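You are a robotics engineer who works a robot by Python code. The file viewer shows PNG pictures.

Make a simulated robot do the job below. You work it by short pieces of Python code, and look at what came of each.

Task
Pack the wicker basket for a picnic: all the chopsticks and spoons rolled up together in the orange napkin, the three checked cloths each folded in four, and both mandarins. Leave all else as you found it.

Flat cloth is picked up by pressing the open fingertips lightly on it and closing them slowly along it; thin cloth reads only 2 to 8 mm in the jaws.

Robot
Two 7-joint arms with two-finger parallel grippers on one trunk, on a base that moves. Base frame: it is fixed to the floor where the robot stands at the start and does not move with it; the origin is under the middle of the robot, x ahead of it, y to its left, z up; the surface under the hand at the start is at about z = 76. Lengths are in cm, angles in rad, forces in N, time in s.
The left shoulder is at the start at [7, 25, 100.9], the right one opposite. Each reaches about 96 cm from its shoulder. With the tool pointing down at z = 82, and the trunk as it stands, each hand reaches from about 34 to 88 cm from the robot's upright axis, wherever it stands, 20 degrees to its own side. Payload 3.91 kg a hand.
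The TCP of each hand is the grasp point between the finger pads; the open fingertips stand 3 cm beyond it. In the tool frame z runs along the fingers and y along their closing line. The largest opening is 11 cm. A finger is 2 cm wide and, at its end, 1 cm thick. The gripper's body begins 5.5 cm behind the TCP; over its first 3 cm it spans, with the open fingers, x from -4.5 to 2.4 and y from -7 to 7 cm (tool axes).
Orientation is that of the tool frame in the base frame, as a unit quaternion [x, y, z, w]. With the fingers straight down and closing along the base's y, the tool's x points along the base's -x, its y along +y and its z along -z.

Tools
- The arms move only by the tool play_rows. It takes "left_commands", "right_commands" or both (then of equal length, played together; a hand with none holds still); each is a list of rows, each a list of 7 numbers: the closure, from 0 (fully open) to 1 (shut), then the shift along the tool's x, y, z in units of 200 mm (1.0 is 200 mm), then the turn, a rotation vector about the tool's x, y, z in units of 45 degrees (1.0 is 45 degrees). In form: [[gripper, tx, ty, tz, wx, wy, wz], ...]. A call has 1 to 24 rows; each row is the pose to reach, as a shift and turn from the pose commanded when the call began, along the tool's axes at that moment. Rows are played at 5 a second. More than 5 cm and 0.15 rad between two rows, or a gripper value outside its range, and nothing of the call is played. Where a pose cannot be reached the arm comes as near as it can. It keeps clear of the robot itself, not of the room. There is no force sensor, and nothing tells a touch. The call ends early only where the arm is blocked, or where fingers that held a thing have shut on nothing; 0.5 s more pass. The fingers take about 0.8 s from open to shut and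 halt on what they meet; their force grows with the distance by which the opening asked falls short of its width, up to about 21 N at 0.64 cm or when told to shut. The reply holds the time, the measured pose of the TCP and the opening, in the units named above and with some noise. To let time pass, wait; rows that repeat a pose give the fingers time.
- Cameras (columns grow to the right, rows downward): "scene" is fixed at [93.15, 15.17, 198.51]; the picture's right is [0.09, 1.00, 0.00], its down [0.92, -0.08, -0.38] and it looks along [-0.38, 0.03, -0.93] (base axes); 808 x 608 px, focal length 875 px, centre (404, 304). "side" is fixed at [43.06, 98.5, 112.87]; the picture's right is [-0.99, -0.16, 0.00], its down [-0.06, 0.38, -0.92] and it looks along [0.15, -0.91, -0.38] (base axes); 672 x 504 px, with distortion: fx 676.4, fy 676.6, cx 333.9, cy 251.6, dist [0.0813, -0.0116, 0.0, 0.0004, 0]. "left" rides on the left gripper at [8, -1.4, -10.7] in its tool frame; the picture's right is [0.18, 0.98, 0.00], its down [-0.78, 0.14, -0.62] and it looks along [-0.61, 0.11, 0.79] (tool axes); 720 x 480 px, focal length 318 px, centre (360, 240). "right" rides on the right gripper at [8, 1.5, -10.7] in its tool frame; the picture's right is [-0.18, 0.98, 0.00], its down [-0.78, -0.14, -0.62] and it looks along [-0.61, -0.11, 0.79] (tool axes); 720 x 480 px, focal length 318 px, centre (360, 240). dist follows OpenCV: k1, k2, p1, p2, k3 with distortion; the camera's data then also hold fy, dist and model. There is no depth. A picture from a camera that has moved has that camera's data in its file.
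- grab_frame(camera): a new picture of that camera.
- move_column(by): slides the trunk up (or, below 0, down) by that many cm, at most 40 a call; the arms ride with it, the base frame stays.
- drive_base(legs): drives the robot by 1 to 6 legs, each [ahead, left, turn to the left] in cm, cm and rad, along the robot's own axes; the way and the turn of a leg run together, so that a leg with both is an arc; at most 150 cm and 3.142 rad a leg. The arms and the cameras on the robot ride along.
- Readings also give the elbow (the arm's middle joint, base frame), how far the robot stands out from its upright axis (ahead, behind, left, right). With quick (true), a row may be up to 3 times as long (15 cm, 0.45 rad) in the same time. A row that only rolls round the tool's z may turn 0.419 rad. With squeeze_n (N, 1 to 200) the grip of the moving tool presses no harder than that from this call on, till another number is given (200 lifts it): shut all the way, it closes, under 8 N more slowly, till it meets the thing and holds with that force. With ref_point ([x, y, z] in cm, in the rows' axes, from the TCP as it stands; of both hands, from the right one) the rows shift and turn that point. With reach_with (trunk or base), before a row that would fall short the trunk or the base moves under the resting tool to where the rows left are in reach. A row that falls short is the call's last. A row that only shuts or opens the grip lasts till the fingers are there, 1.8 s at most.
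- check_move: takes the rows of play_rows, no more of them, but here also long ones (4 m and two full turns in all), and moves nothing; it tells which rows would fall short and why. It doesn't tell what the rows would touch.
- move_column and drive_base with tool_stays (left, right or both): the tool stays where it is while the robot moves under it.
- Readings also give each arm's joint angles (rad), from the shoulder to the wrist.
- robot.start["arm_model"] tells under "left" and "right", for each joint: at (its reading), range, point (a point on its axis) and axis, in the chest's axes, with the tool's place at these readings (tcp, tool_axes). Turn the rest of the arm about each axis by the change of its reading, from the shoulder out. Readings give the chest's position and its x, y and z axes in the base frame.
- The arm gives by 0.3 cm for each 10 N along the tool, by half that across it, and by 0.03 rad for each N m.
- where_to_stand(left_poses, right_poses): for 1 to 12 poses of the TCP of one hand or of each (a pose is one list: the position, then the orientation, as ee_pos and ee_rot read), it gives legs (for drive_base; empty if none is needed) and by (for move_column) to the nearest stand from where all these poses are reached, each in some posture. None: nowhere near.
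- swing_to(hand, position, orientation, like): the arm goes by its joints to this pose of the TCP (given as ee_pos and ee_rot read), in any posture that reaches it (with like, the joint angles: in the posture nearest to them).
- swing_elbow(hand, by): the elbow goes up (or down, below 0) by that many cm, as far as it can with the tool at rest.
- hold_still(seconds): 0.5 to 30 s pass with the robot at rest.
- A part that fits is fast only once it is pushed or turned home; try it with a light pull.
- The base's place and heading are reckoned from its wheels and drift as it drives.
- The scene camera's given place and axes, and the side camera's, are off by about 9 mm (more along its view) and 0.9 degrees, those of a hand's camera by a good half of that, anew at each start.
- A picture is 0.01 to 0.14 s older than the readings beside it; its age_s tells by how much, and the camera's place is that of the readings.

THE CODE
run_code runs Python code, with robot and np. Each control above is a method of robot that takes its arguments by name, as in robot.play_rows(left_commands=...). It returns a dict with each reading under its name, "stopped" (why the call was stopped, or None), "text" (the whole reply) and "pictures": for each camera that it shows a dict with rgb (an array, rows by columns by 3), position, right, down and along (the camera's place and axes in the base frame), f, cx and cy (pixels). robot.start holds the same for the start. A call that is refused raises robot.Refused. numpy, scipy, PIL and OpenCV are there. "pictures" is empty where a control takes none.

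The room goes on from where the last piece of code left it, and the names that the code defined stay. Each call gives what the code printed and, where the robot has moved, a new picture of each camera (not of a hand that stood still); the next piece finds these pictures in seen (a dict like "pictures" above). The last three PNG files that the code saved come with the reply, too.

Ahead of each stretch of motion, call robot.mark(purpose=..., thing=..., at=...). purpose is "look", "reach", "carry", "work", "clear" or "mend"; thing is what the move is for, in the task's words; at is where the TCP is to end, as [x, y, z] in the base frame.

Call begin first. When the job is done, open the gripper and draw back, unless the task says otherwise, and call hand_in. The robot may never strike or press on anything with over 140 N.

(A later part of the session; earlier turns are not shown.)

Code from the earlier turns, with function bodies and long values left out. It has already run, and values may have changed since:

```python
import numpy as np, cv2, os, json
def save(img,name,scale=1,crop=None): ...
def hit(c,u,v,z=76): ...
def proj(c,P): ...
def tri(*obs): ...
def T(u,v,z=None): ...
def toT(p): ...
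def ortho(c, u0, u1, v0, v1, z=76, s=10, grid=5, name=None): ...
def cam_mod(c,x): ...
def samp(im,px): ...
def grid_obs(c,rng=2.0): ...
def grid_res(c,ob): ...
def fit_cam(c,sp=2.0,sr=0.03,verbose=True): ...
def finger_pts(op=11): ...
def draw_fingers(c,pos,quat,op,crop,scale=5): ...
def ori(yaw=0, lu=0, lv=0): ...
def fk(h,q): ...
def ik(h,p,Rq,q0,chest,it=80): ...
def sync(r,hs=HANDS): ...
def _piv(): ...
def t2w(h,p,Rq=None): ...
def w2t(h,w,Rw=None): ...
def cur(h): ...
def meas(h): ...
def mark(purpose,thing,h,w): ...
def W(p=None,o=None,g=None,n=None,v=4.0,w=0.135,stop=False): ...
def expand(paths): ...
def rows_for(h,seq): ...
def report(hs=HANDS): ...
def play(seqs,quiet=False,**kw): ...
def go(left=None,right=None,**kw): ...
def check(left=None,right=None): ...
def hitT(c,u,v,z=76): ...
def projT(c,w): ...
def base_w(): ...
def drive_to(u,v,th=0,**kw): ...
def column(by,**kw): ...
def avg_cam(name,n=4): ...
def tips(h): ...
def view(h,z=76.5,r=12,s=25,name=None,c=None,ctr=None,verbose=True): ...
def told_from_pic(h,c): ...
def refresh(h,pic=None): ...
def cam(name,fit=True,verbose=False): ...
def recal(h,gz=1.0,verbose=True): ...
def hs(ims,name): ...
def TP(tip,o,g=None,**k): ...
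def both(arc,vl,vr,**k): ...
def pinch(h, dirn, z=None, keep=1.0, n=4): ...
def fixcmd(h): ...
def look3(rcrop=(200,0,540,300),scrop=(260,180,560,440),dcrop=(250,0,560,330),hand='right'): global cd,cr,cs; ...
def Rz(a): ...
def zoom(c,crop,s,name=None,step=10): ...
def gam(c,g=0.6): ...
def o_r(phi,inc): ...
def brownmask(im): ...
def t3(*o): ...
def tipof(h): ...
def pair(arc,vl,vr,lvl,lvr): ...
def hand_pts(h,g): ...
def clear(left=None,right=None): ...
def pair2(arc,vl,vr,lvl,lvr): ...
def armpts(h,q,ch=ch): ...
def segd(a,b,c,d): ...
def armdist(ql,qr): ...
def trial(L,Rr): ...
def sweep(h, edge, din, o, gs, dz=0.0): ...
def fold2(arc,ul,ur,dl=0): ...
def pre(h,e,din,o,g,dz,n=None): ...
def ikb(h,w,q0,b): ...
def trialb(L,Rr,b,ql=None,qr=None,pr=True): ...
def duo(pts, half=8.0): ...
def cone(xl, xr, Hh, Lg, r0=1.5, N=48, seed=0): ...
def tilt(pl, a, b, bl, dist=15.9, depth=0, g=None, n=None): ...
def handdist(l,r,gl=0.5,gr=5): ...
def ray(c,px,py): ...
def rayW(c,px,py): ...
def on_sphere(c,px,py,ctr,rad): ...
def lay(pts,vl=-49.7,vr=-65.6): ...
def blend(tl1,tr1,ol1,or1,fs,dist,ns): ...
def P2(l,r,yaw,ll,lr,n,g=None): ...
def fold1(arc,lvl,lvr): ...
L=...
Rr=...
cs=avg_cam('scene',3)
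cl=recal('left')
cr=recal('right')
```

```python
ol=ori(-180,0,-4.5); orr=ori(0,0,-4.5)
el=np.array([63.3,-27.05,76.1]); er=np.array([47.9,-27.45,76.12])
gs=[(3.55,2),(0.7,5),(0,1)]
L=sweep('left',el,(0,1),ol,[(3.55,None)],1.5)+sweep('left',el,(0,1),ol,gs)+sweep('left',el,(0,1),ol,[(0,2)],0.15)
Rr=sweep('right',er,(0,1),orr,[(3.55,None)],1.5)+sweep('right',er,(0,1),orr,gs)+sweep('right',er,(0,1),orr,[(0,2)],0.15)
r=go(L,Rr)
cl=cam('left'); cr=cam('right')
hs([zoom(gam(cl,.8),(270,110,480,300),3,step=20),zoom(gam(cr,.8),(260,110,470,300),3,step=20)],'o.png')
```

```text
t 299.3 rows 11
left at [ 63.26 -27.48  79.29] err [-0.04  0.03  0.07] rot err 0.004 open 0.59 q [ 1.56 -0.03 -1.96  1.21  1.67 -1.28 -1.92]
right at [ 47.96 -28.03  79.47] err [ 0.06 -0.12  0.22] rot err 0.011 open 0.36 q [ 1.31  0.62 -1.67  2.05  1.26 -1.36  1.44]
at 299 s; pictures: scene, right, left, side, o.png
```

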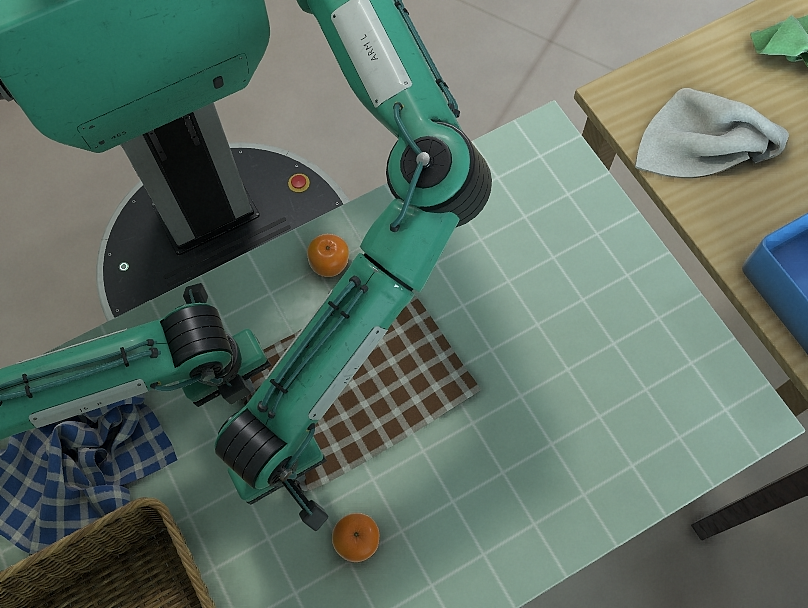

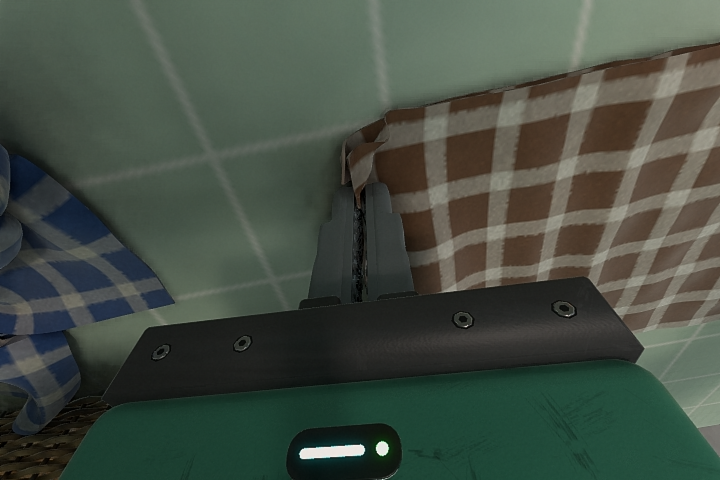

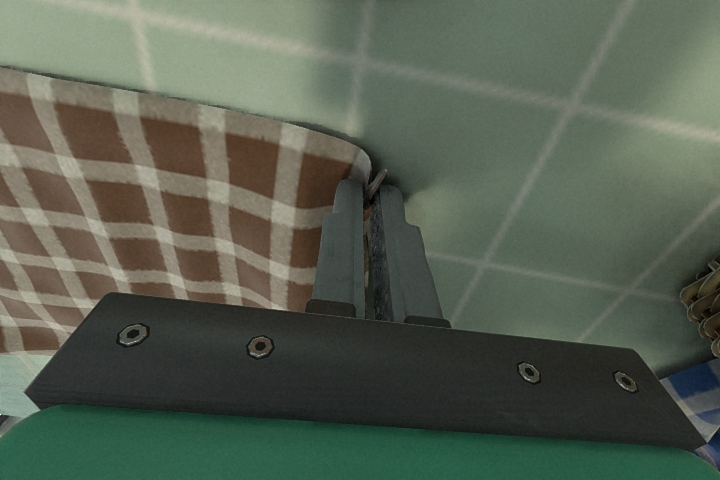

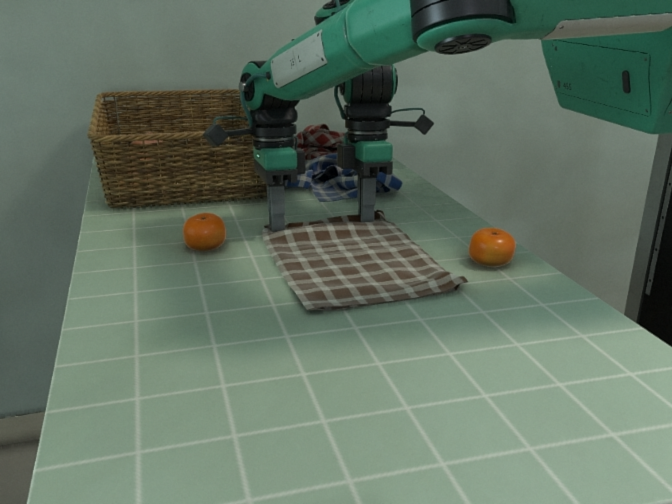

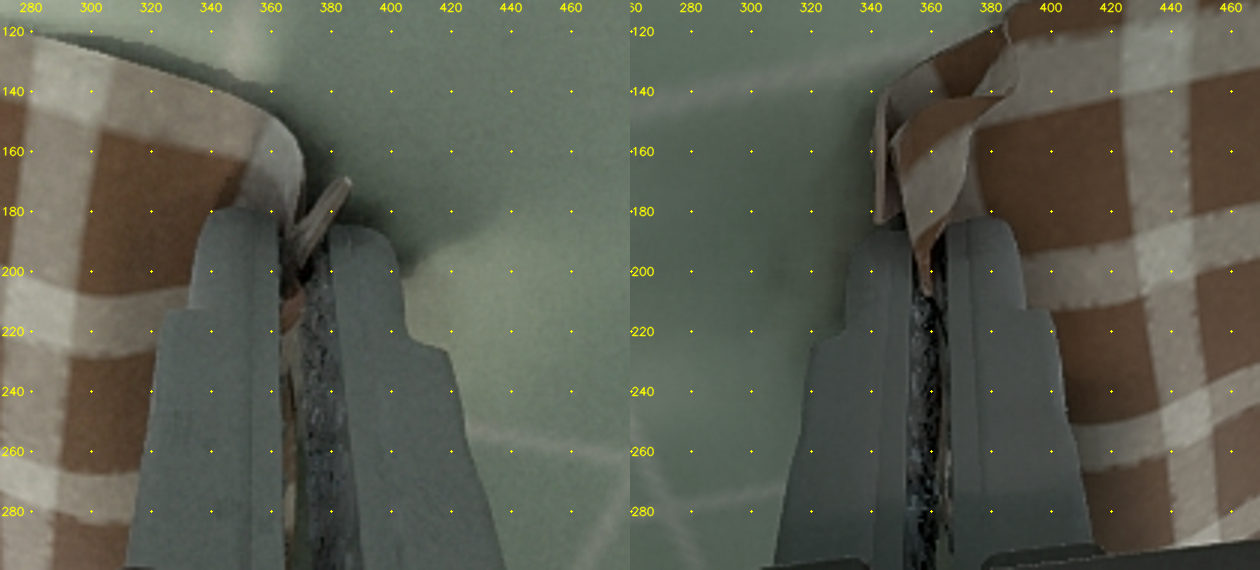

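```python
arc=[(-26.9,78,-3,-3,0,2),(-24.9,81,1,2,.1,1),(-21.2,85,8,10,.4,2),(-16.8,88.5,16,19,.7,2),(-11.9,87.5,23,27,1,2),(-7.2,83.7,27,31,1,2),(-4.3,80.4,28,32,1,2),(-3.1,78.5,28,32,1,2)]
L,Rr=fold2(arc,63.1,47.7,0.6)
check(L,Rr); clear(L,Rr); trialb(L[-3:],Rr[-3:],(2,-18.4,0))
mark('work','brown checked cloth','right',Rr[-1]['p'])
r=go(L,Rr)
cl=recal('left'); cr=recal('right'); cs=avg_cam('scene',4); print(tipof('left'),tipof('right'))
hs([ortho(cs,41,69,-18,6,z=77,s=26,grid=2),ortho(cr,41,69,-18,6,z=76.6,s=26,grid=2)],'o.png')
hs([zoom(gam(cl),(230,80,510,280),3,step=20),zoom(gam(cr),(190,100,470,300),3,step=20)],'b.png')
```

```text
15 rows: every row is in reach
left tips over table 1.1 body 5.9 mandarin 7.3 basket 9.3
right tips over table 1.1 body 6.6 mandarin 8.4 basket 12.3
   [63. -5. 86.] eL 0.0 eR 0.0 d 14.4 q2,q4 L [0.7  1.59] R [-0.24  1.45] elb [ 38.  31. 101.] [ 47. -32. 115.]
   [63. -2. 83.] eL 0.0 eR 0.0 d 13.3 q2,q4 L [0.73 1.56] R [-0.32  1.31] elb [36. 32. 98.] [ 46. -29. 111.]
   [63. -1. 81.] eL 0.0 eR 0.0 d 12.8 q2,q4 L [0.73 1.54] R [-0.35  1.25] elb [35. 32. 97.] [ 46. -28. 109.]
t 302.7 rows 15
left at [63.27 -0.74 81.09] err [-0.05  0.17  0.06] rot err 0.006 open 0.3 q [ 1.39  0.81 -1.69  1.57  1.95 -1.02 -2.53]
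right at [47.5  -1.62 81.2 ] err [-0.02  0.07  0.06] rot err 0.008 open 0.23 q [ 1.53 -0.36 -1.93  1.26  1.59 -1.73  1.64]
n 140 med 0.05 dpos(T) [ 0.07  0.21 -0.12] drot deg [ 0.54  0.47 -0.38]
left tcp by grid [63.11 -0.52 81.06] minus believed [-0.03  0.33 -0.11]
n 148 med 0.07 dpos(T) [-0.26  0.63 -0.05] drot deg [ 0.1  -0.03  0.01]
right tcp by grid [47.28 -0.98 81.16] minus believed [-0.26  0.65 -0.06]
[63.07 -2.17 78.39] [47.44 -2.45 78.44]
at 303 s; pictures: scene, right, left, side, o.png, b.png
```

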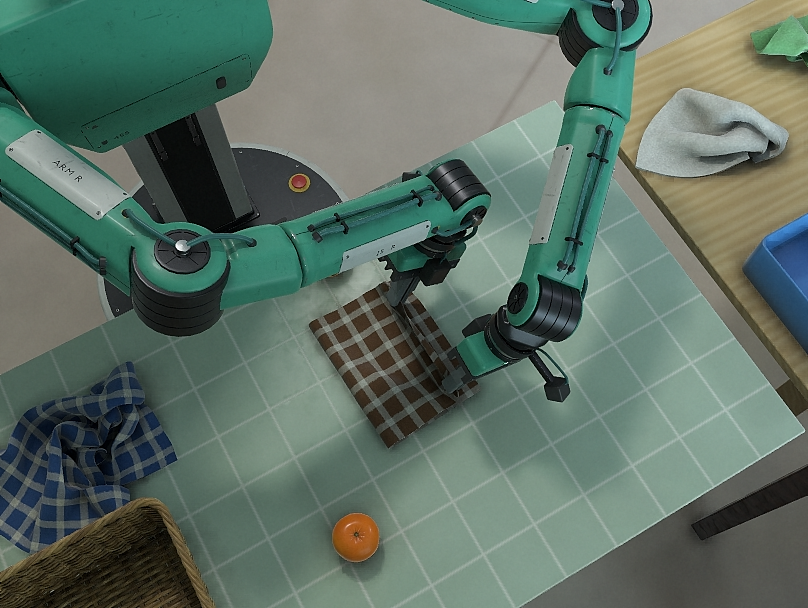

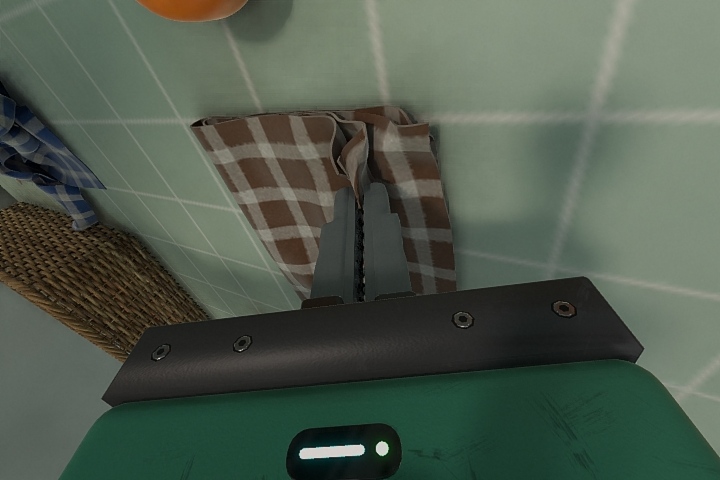

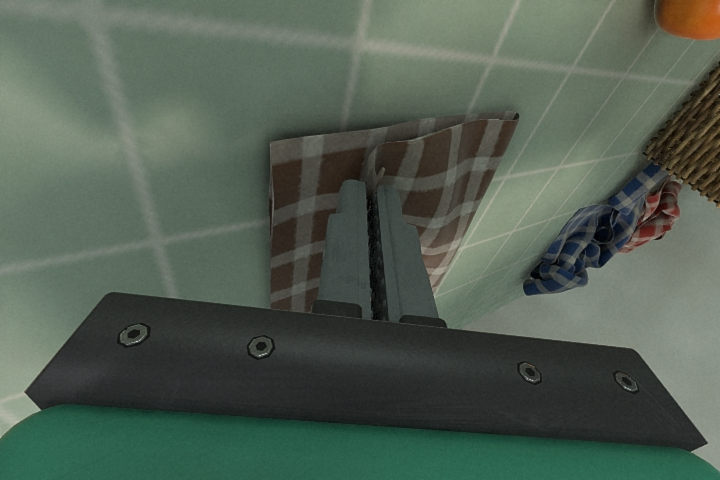

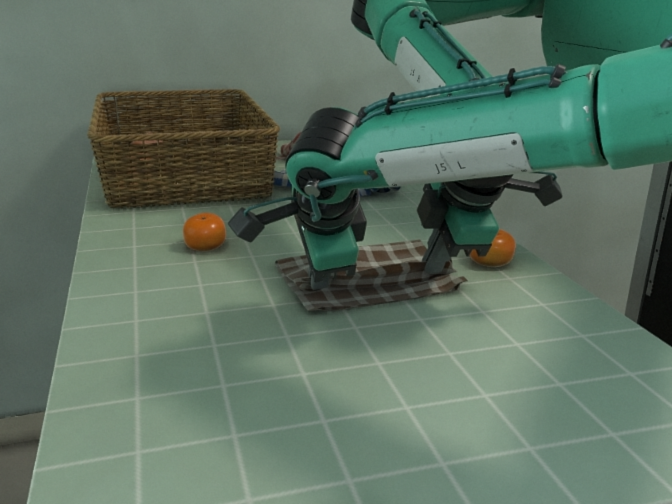

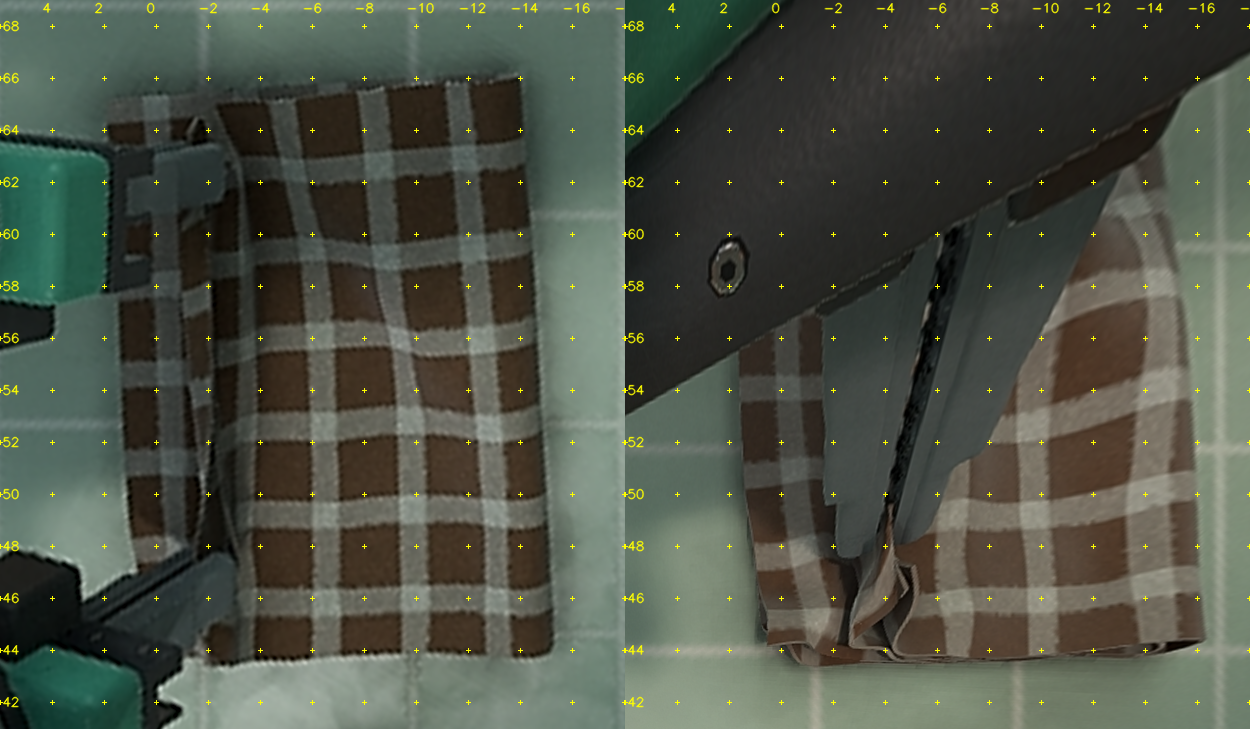

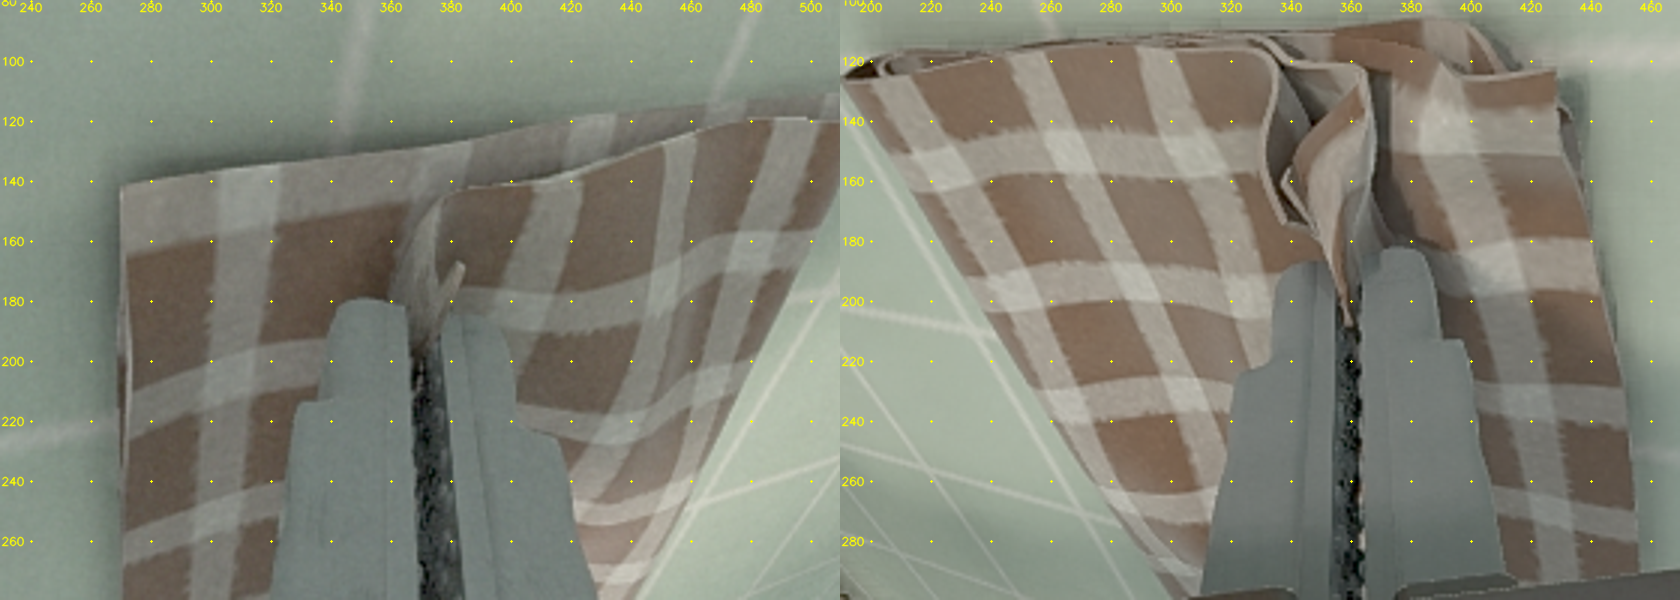

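```python
L=[TP([63.1,-1.3,78.4],ori(-180,4,28),1.8,n=2),TP([63.1,0.4,77.9],ori(-180,3,14),2.4,n=2),TP([63.1,3.0,78.1],ori(-180,3,5),2.6,n=2),TP([63.1,2,82],ori(-180,3,1),3.4,n=1),TP([63.1,-5,84],ori(-180,1,-3),4.6,n=2),TP([63.1,-11.8,82.5],ori(-180,0,-5),5.3,n=2)]
Rr=[TP([47.4,-1.8,78.3],ori(0,-3,24),1.8,n=2),TP([47.3,-0.4,77.6],ori(0,-3,11),2.4,n=2),TP([47.3,2.4,77.8],ori(0,-3,2),2.6,n=2),TP([47.3,1.5,82],ori(0,-3,-1),3.4,n=1),TP([47.3,-5.5,84],ori(0,-1,-4),4.6,n=2),TP([47.3,-12.7,82.5],ori(0,0,-5),5.3,n=2)]
check(L,Rr); clear(L,Rr)
mark('clear','brown checked cloth','right',Rr[-1]['p'])
r=go(L,Rr)
cl=recal('left'); cr=recal('right')
cd=avg_cam('side',3); save(cd['rgb'],'a.png',4,(230,200,530,360))
hs([ortho(cl,41,69,-18,6,z=77,s=26,grid=2),ortho(cr,41,69,-18,6,z=77,s=26,grid=2)],'o.png')
```

```text
12 rows: every row is in reach
left tips over table 1.3 body 6.2 mandarin 10.6 basket 24.1
right tips over table 1.1 body 6.9 mandarin 8.3 basket 25.0
t 305.5 rows 12
left at [ 63.07 -12.    85.52] err [-0.03  0.06  0.03] rot err 0.009 open 5.25 q [ 1.66  0.36 -1.89  1.55  1.62 -1.36 -1.95]
right at [ 47.25 -13.05  85.49] err [-0.05 -0.09  0.  ] rot err 0.006 open 5.31 q [ 1.52  0.25 -1.74  1.9   1.46 -1.33  1.66]
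n 115 med 0.06 dpos(T) [ 0.11 -0.27  0.1 ] drot deg [ 0.68  0.33 -0.14]
left tcp by grid [ 63.01 -12.28  85.67] minus believed [ 0.05 -0.13  0.13]
n 150 med 0.05 dpos(T) [ 0.2  -0.4   0.12] drot deg [ 0.15 -0.12  0.13]
right tcp by grid [ 47.48 -13.35  85.66] minus believed [ 0.22 -0.35  0.13]
at 305 s; pictures: scene, right, left, side, a.png, o.png
```

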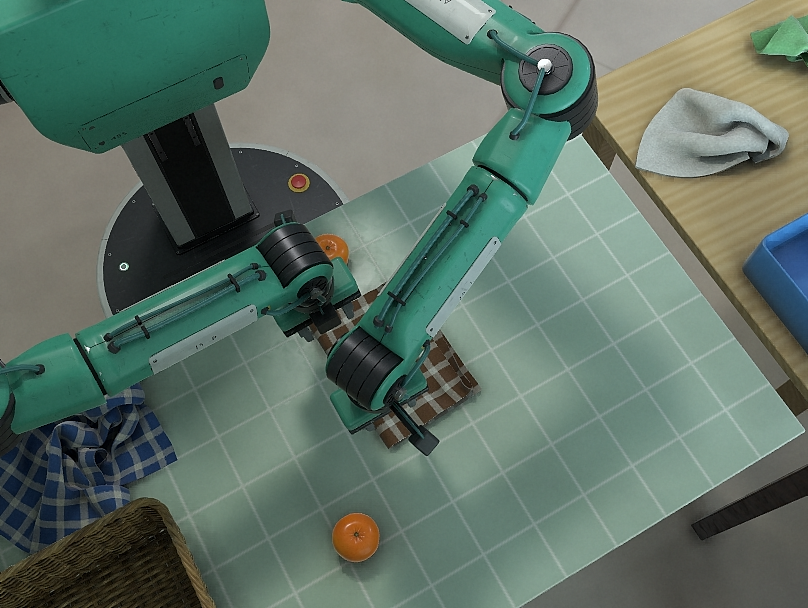

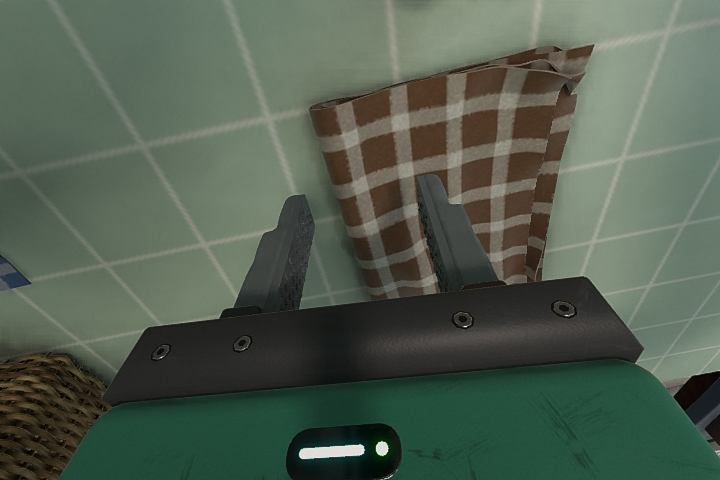

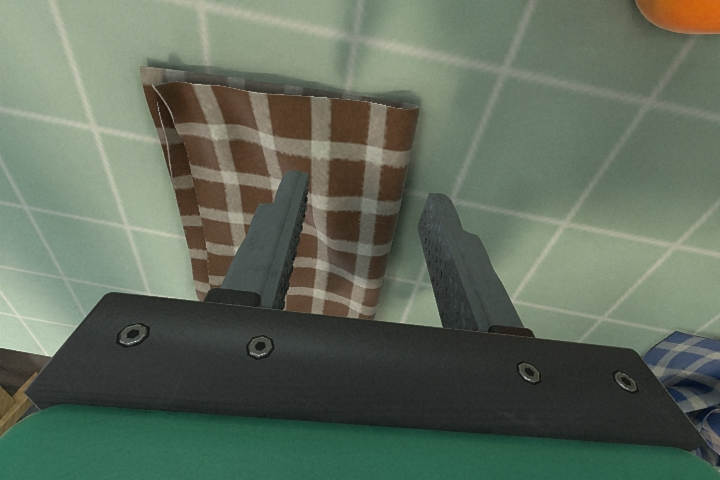

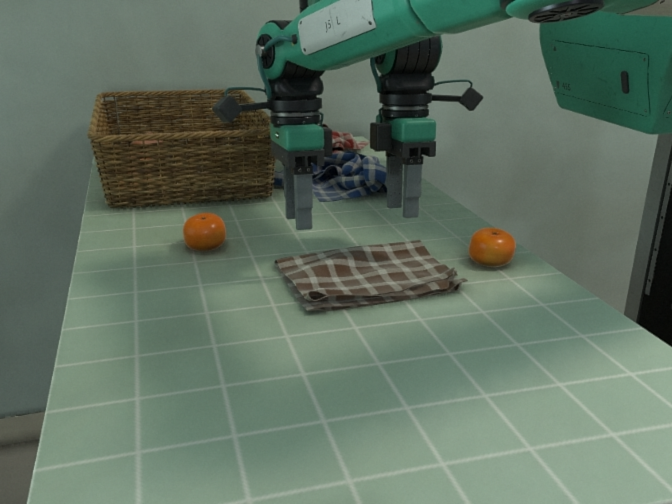

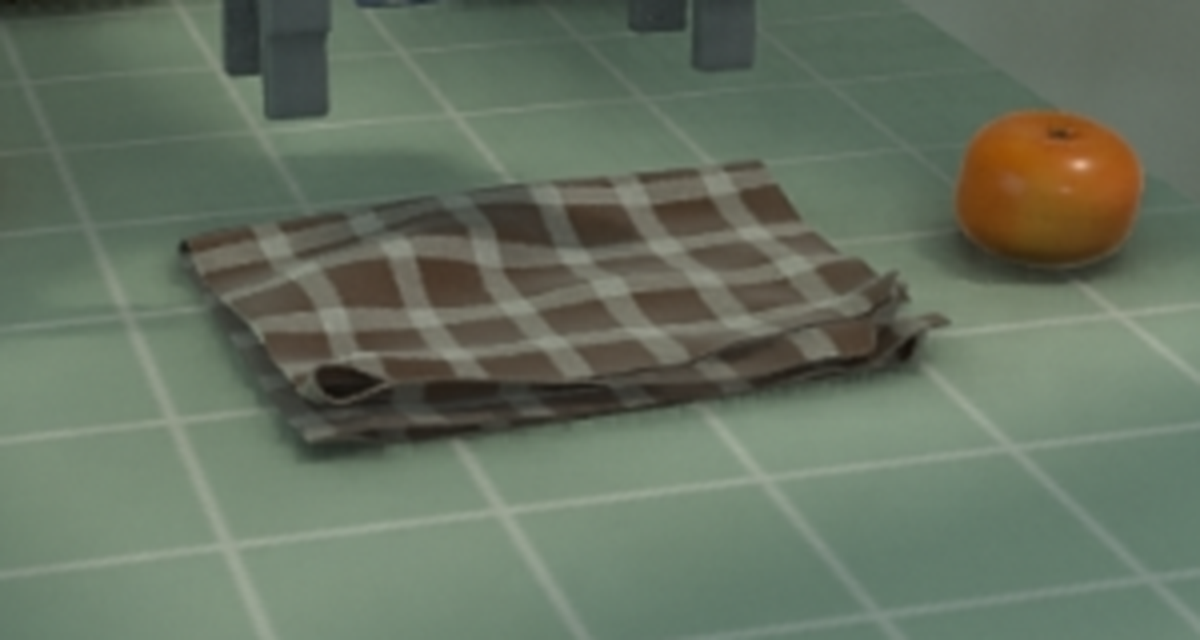

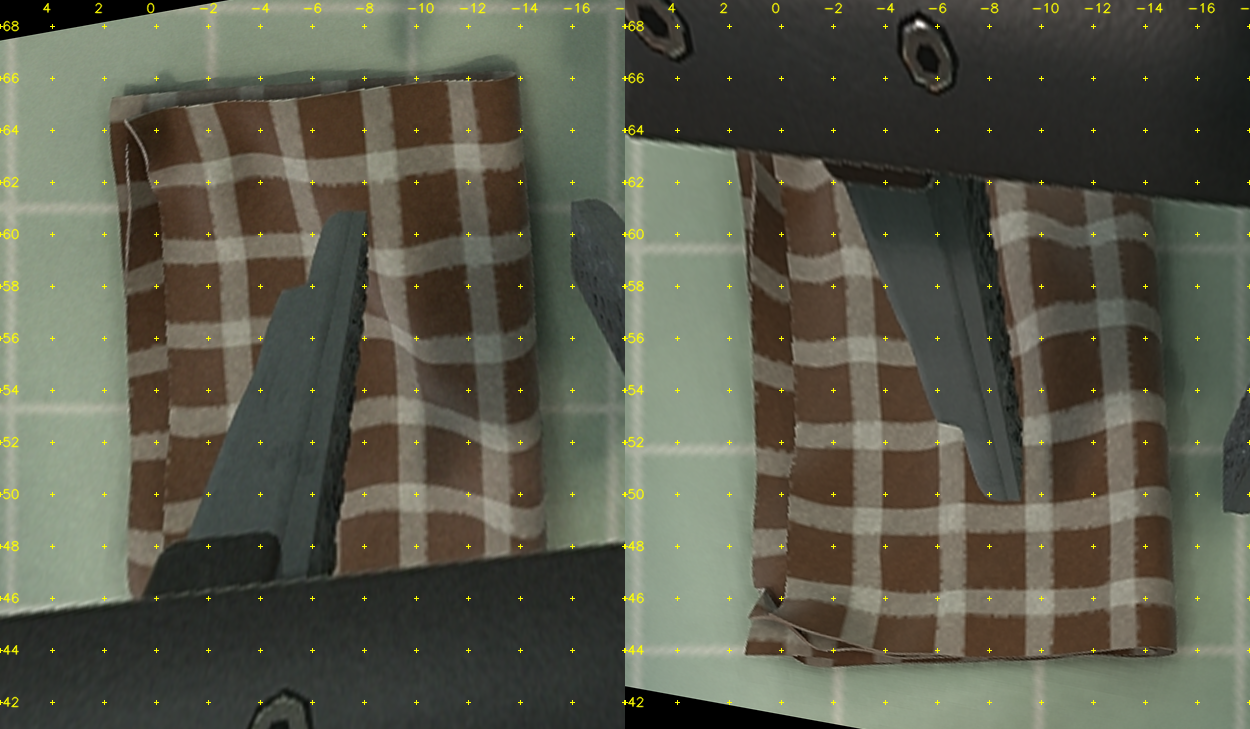

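```python
ol=ori(-180,0,-5); orr=ori(0,0,-5)
el=np.array([63.0,-9.7,76.48]); er=np.array([47.0,-10.4,76.48])
def deep(h,e,o,g):
    return sweep(h,e,(0,1),o,[(g,None)],2.0)+sweep(h,e,(0,1),o,[(g,2),(1.6,6)])+sweep(h,e,(0,1),o,[(0.5,2)],0.15)+sweep(h,e,(0,1),o,[(0,2)],0.5)+sweep(h,e,(0,1),o,[(0,2)],0.9)
L=deep('left',el,ol,5.25); Rr=deep('right',er,orr,5.3)
mark('reach','brown checked cloth','right',[47,-11,79.5])
r=go(L,Rr)
cl=cam('left'); cr=cam('right')
hs([zoom(gam(cl),(230,80,510,300),3,step=20),zoom(gam(cr),(230,80,510,300),3,step=20)],'b.png')
cd=avg_cam('side',3); save(cd['rgb'],'a.png',4,(230,200,530,360))
```

```text
t 308.9 rows 16
left at [ 63.02 -10.06  80.35] err [0.02 0.12 0.  ] rot err 0.006 open 0.46 q [ 1.58  0.38 -1.93  1.54  1.56 -1.3  -1.97]
right at [ 46.95 -10.86  80.3 ] err [-0.05  0.03 -0.05] rot err 0.004 open 0.82 q [ 1.44  0.18 -1.79  1.81  1.37 -1.28  1.67]
at 309 s; pictures: scene, right, left, side, b.png, a.png
```

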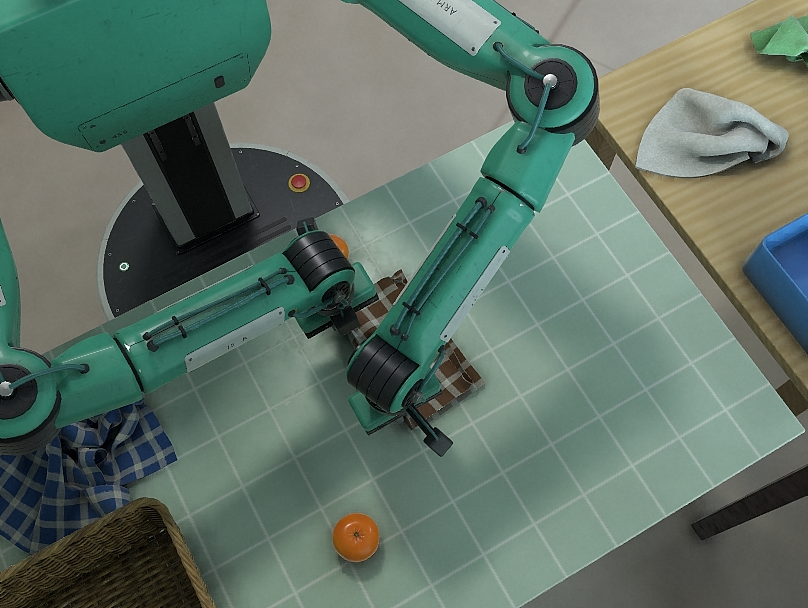

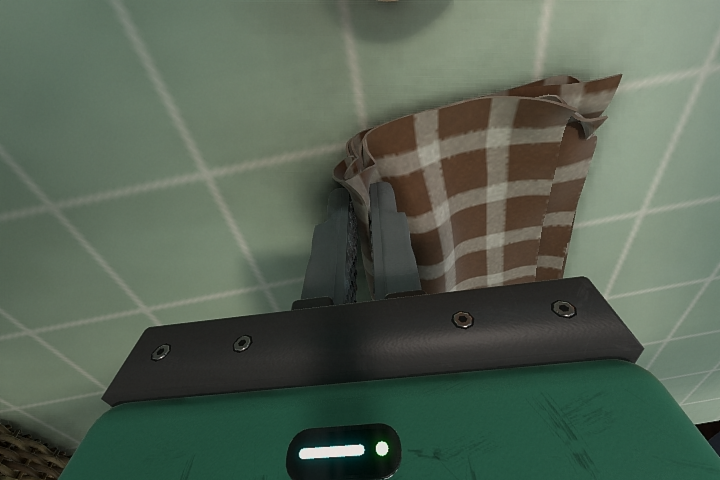

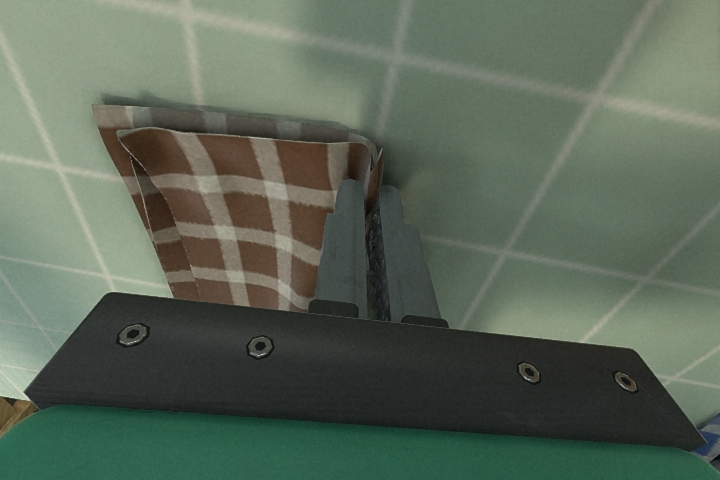

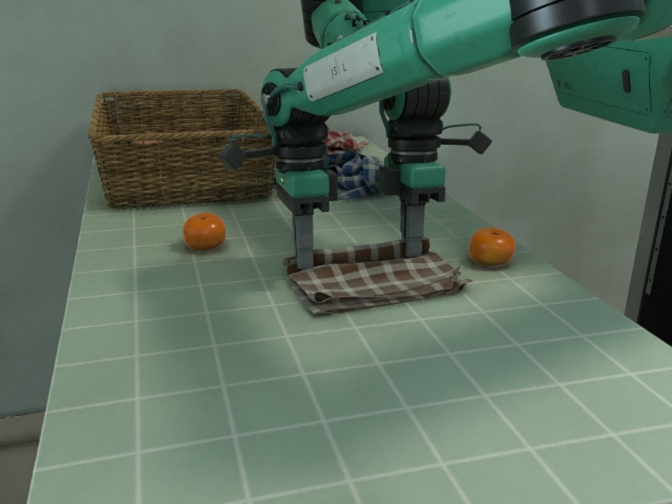

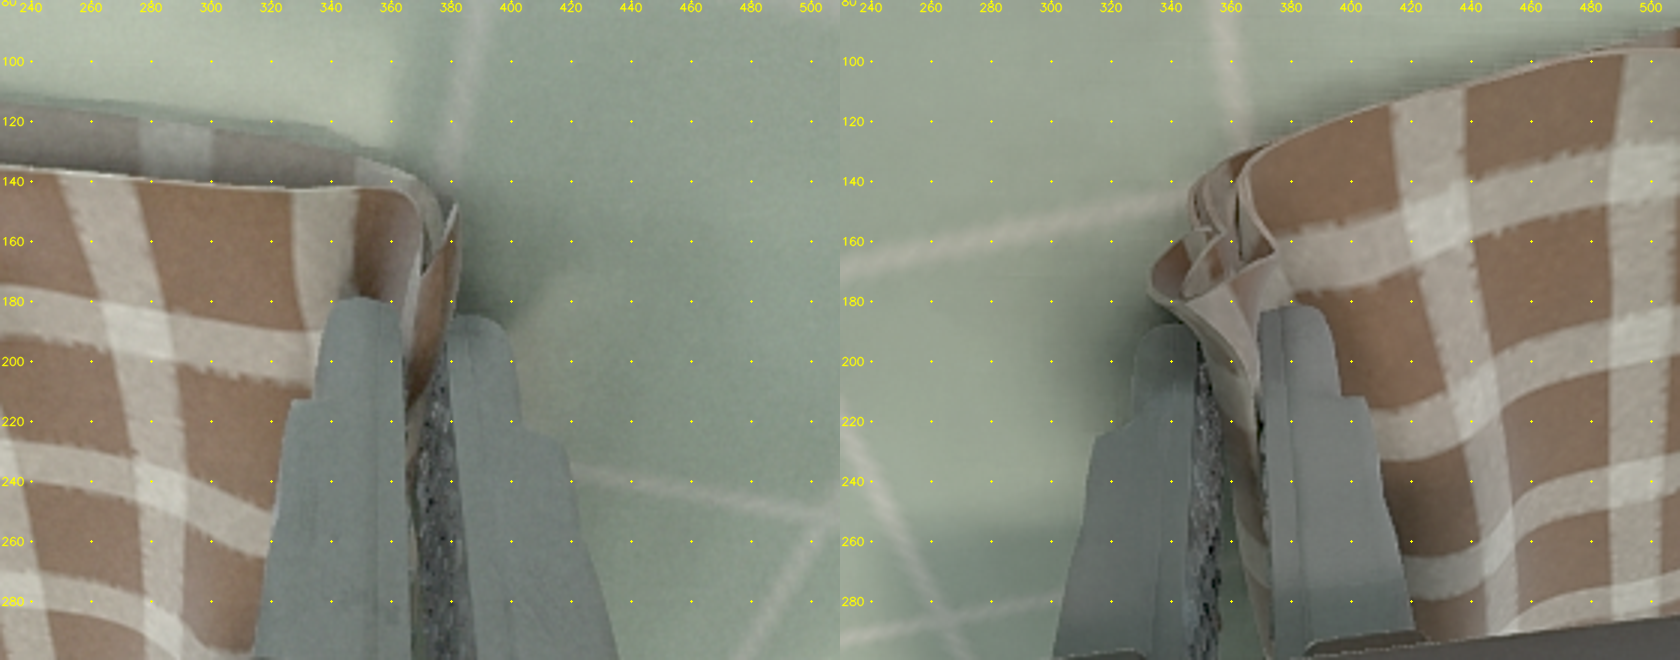

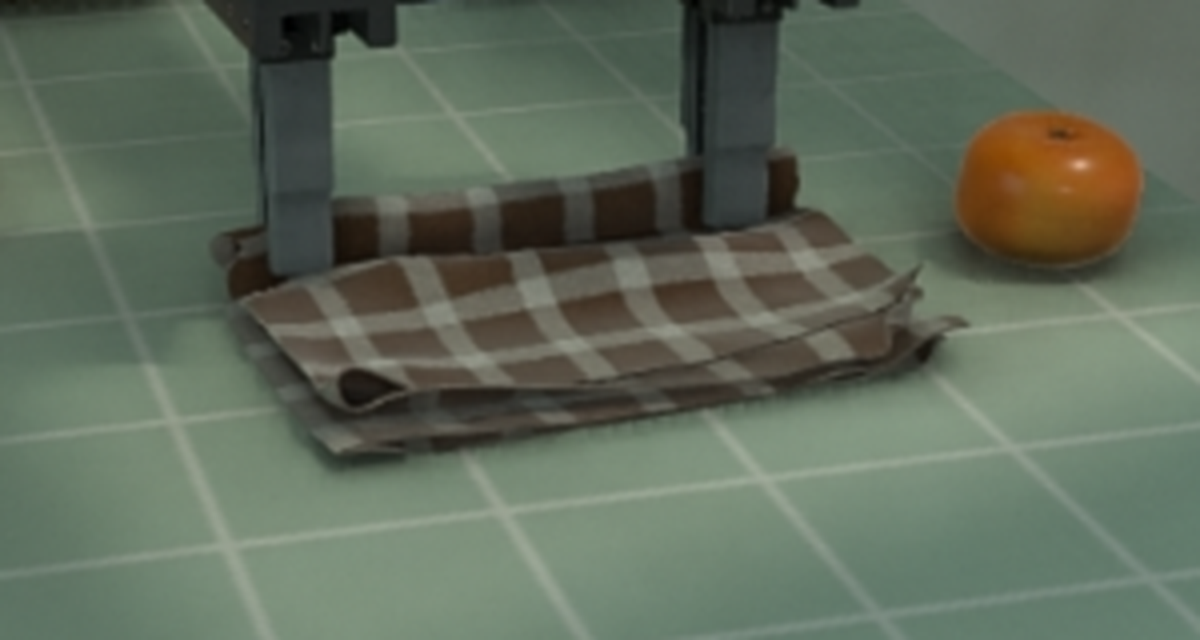

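```python
print(tipof('left'),tipof('right'))
L,Rr=duo([(55,-9.6,80,2.5,4,3),(55,-9.2,85,3,2,3),(55.3,-10,90.5,6,0,3)],half=7.85)
mark('carry','brown checked cloth','right',[65.8,-41.6,107])
r=go(L,Rr)
cl=cam('left',verbose=True); cr=cam('right',verbose=True)
hs([zoom(gam(cl),(250,40,490,260),3,step=20),zoom(gam(cr),(250,40,490,260),3,step=20)],'b.png')
cd=avg_cam('side',3); save(cd['rgb'],'a.png',4,(230,120,500,320))
```

```text
[63.   -9.92 77.36] [ 47.   -10.62  77.36]
t 311.8 rows 9
left at [63.03 -9.1  93.53] err [-0.08  0.08  0.03] rot err 0.003 open 0.46 q [ 1.76  0.48 -1.82  1.63  1.72 -1.4  -1.92]
right at [ 47.39 -10.83  93.41] err [-0.1  -0.01 -0.09] rot err 0.005 open 0.79 q [ 1.64  0.15 -1.64  1.83  1.62 -1.49  1.56]
n 255 med 0.05 dpos(T) [ 0.11 -0.04  0.1 ] drot deg [ 0.6   0.39 -0.12]
left tcp by grid [62.96 -9.17 93.67] minus believed [0.04 0.08 0.12]
n 289 med 0.06 dpos(T) [-0.07  0.13  0.12] drot deg [ 0.07 -0.07  0.08]
right tcp by grid [ 47.37 -10.65  93.57] minus believed [-0.05  0.15  0.13]
at 312 s; pictures: scene, right, left, side, b.png, a.png
```

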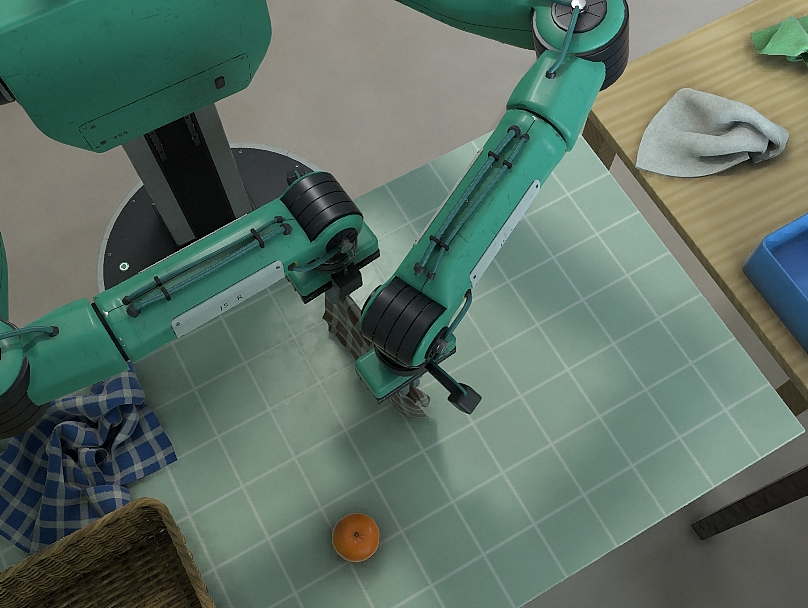

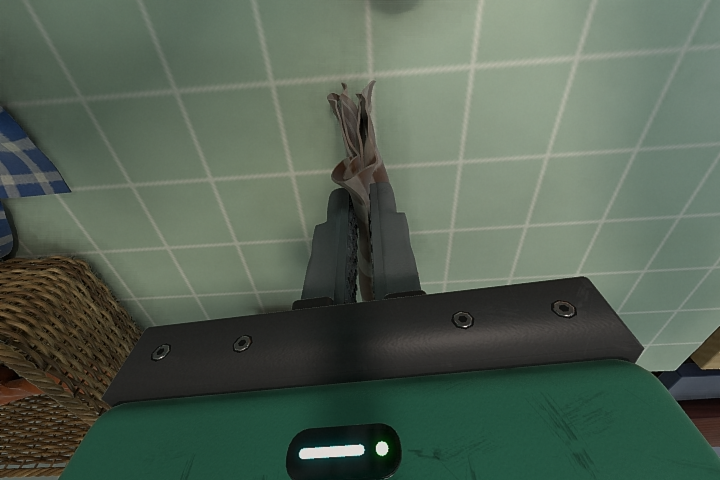

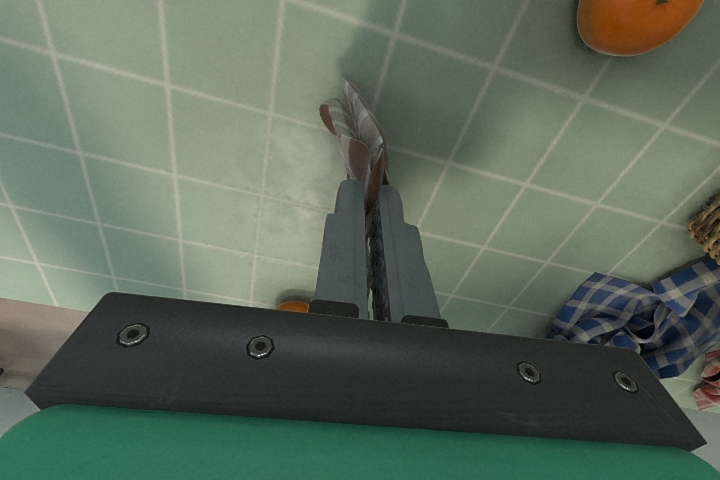

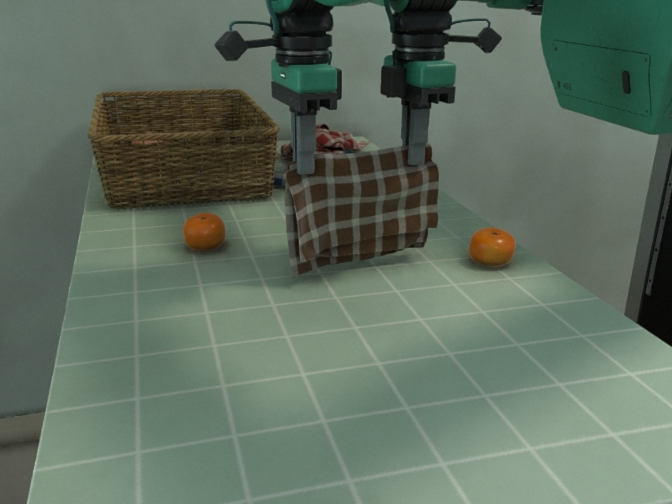

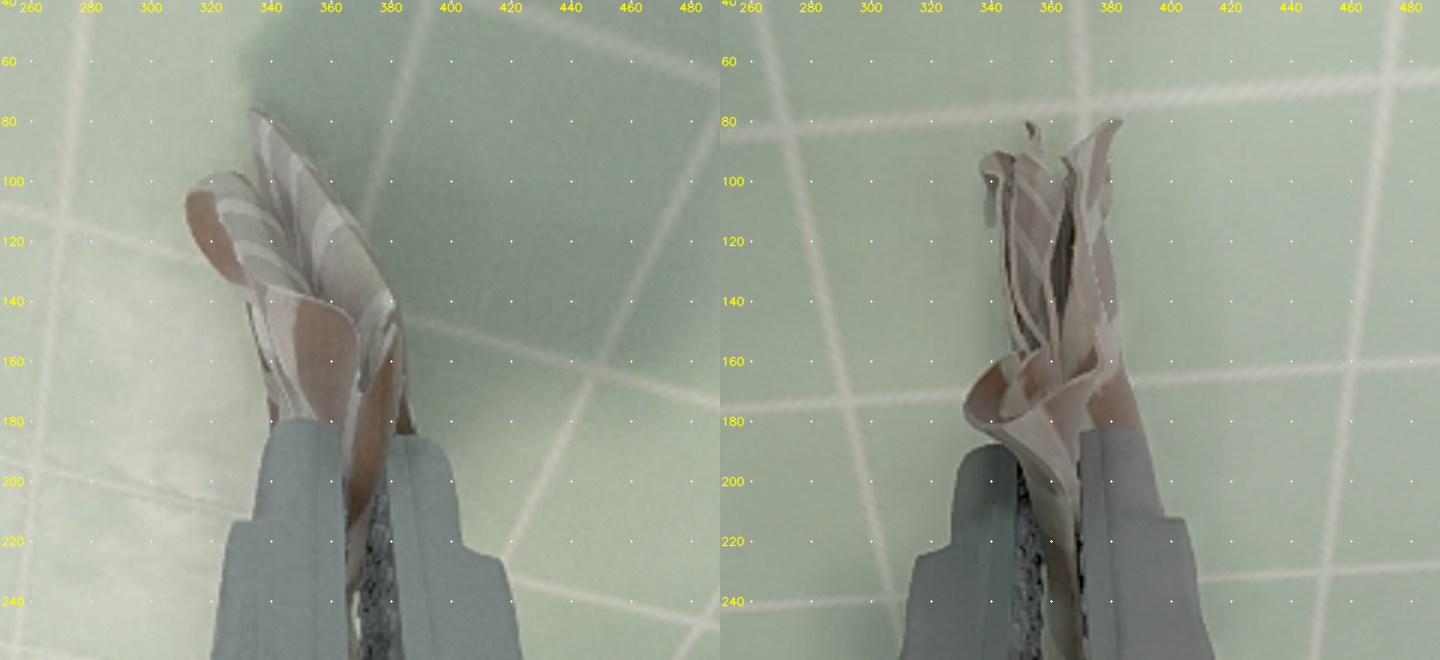

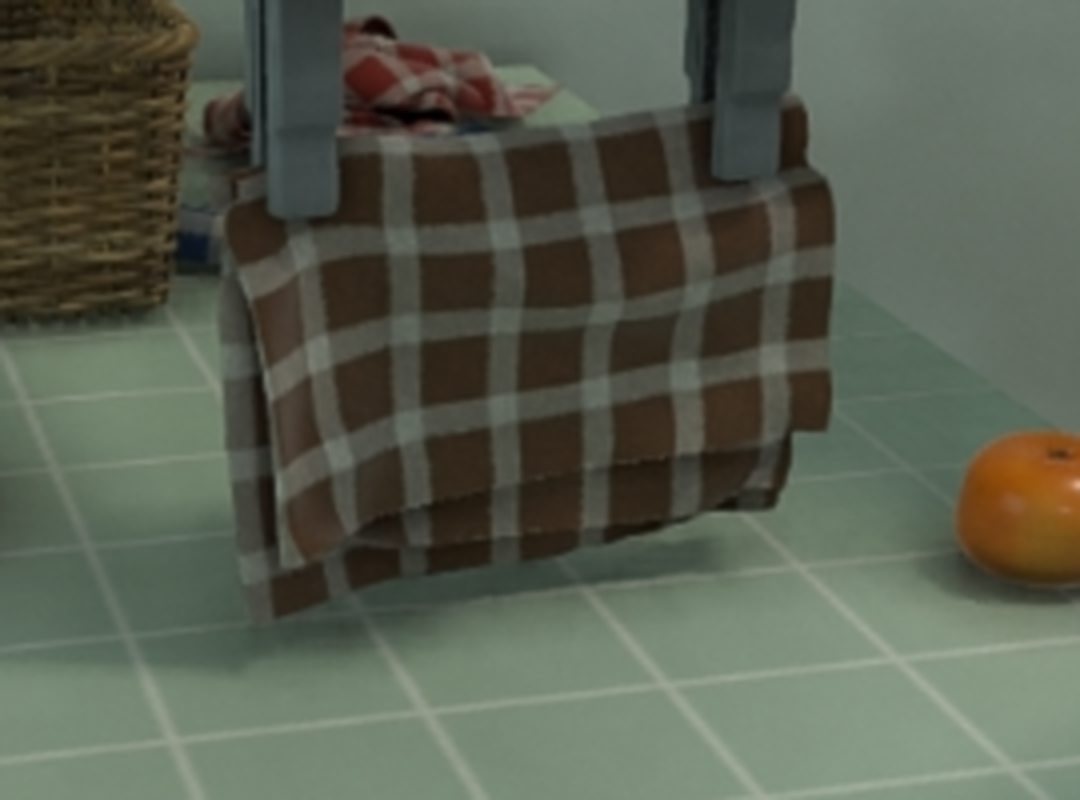

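```python
L,Rr=duo([(56.5,-13,96,25,1,3),(59,-21,101.5,60,5,5),(61.5,-30,104.3,95,10,5),(62.6,-34.2,104.5,110,12,3)],half=7.55)
check(L,Rr); trialb(L,Rr,(2,-18.4,0))
r=go(L,Rr)
cl=recal('left'); cr=recal('right'); print(tipof('left'),tipof('right'),np.linalg.norm(tipof('left')-tipof('right')),base_w())
```

```text
16 rows: every row is in reach
   [ 63. -10.  99.] eL 0.0 eR 0.0 d 15.1 q2,q4 L [0.45 1.57] R [0.29 1.86] elb [ 45.  22. 119.] [ 47. -53. 121.]
   [ 63. -15. 104.] eL 0.0 eR 0.0 d 15.1 q2,q4 L [0.31 1.44] R [0.55 1.79] elb [ 46.  17. 123.] [ 43. -63. 123.]
   [ 61. -22. 107.] eL 0.0 eR 0.0 d 15.1 q2,q4 L [0.15 1.29] R [0.6  1.51] elb [ 47.  11. 124.] [ 41. -65. 124.]
   [ 61. -27. 107.] eL 0.0 eR 0.0 d 15.1 q2,q4 L [0.08 1.23] R [0.58 1.38] elb [ 48.   7. 123.] [ 41. -64. 125.]
t 316.6 rows 16
left at [ 60.56 -26.9  107.45] err [-0.05 -0.01  0.02] rot err 0.004 open 0.43 q [ 1.97  0.08 -1.81  1.26  2.22 -1.53 -0.11]
right at [ 65.76 -41.14 107.34] err [-0.01 -0.06 -0.1 ] rot err 0.004 open 0.73 q [ 1.86  0.59 -1.69  1.39  1.89 -1.85 -1.12]
n 209 med 0.05 dpos(T) [-0.02 -0.08  0.33] drot deg [-0.02  0.18  0.05]
left tcp by grid [ 60.54 -27.06 107.78] minus believed [-0.04 -0.08  0.33]
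n 224 med 0.03 dpos(T) [ 0.11 -0.75  0.41] drot deg [-0.65 -0.7   0.09]
right tcp by grid [ 65.9  -41.89 107.64] minus believed [ 0.23 -0.88  0.28]
[ 59.98 -27.19 104.83] [ 65.42 -42.18 104.78] 15.942074154936302 (array([  2.05, -18.8 ]), np.float64(-0.004332312998582383))
at 317 s; pictures: scene, right, left, side
```

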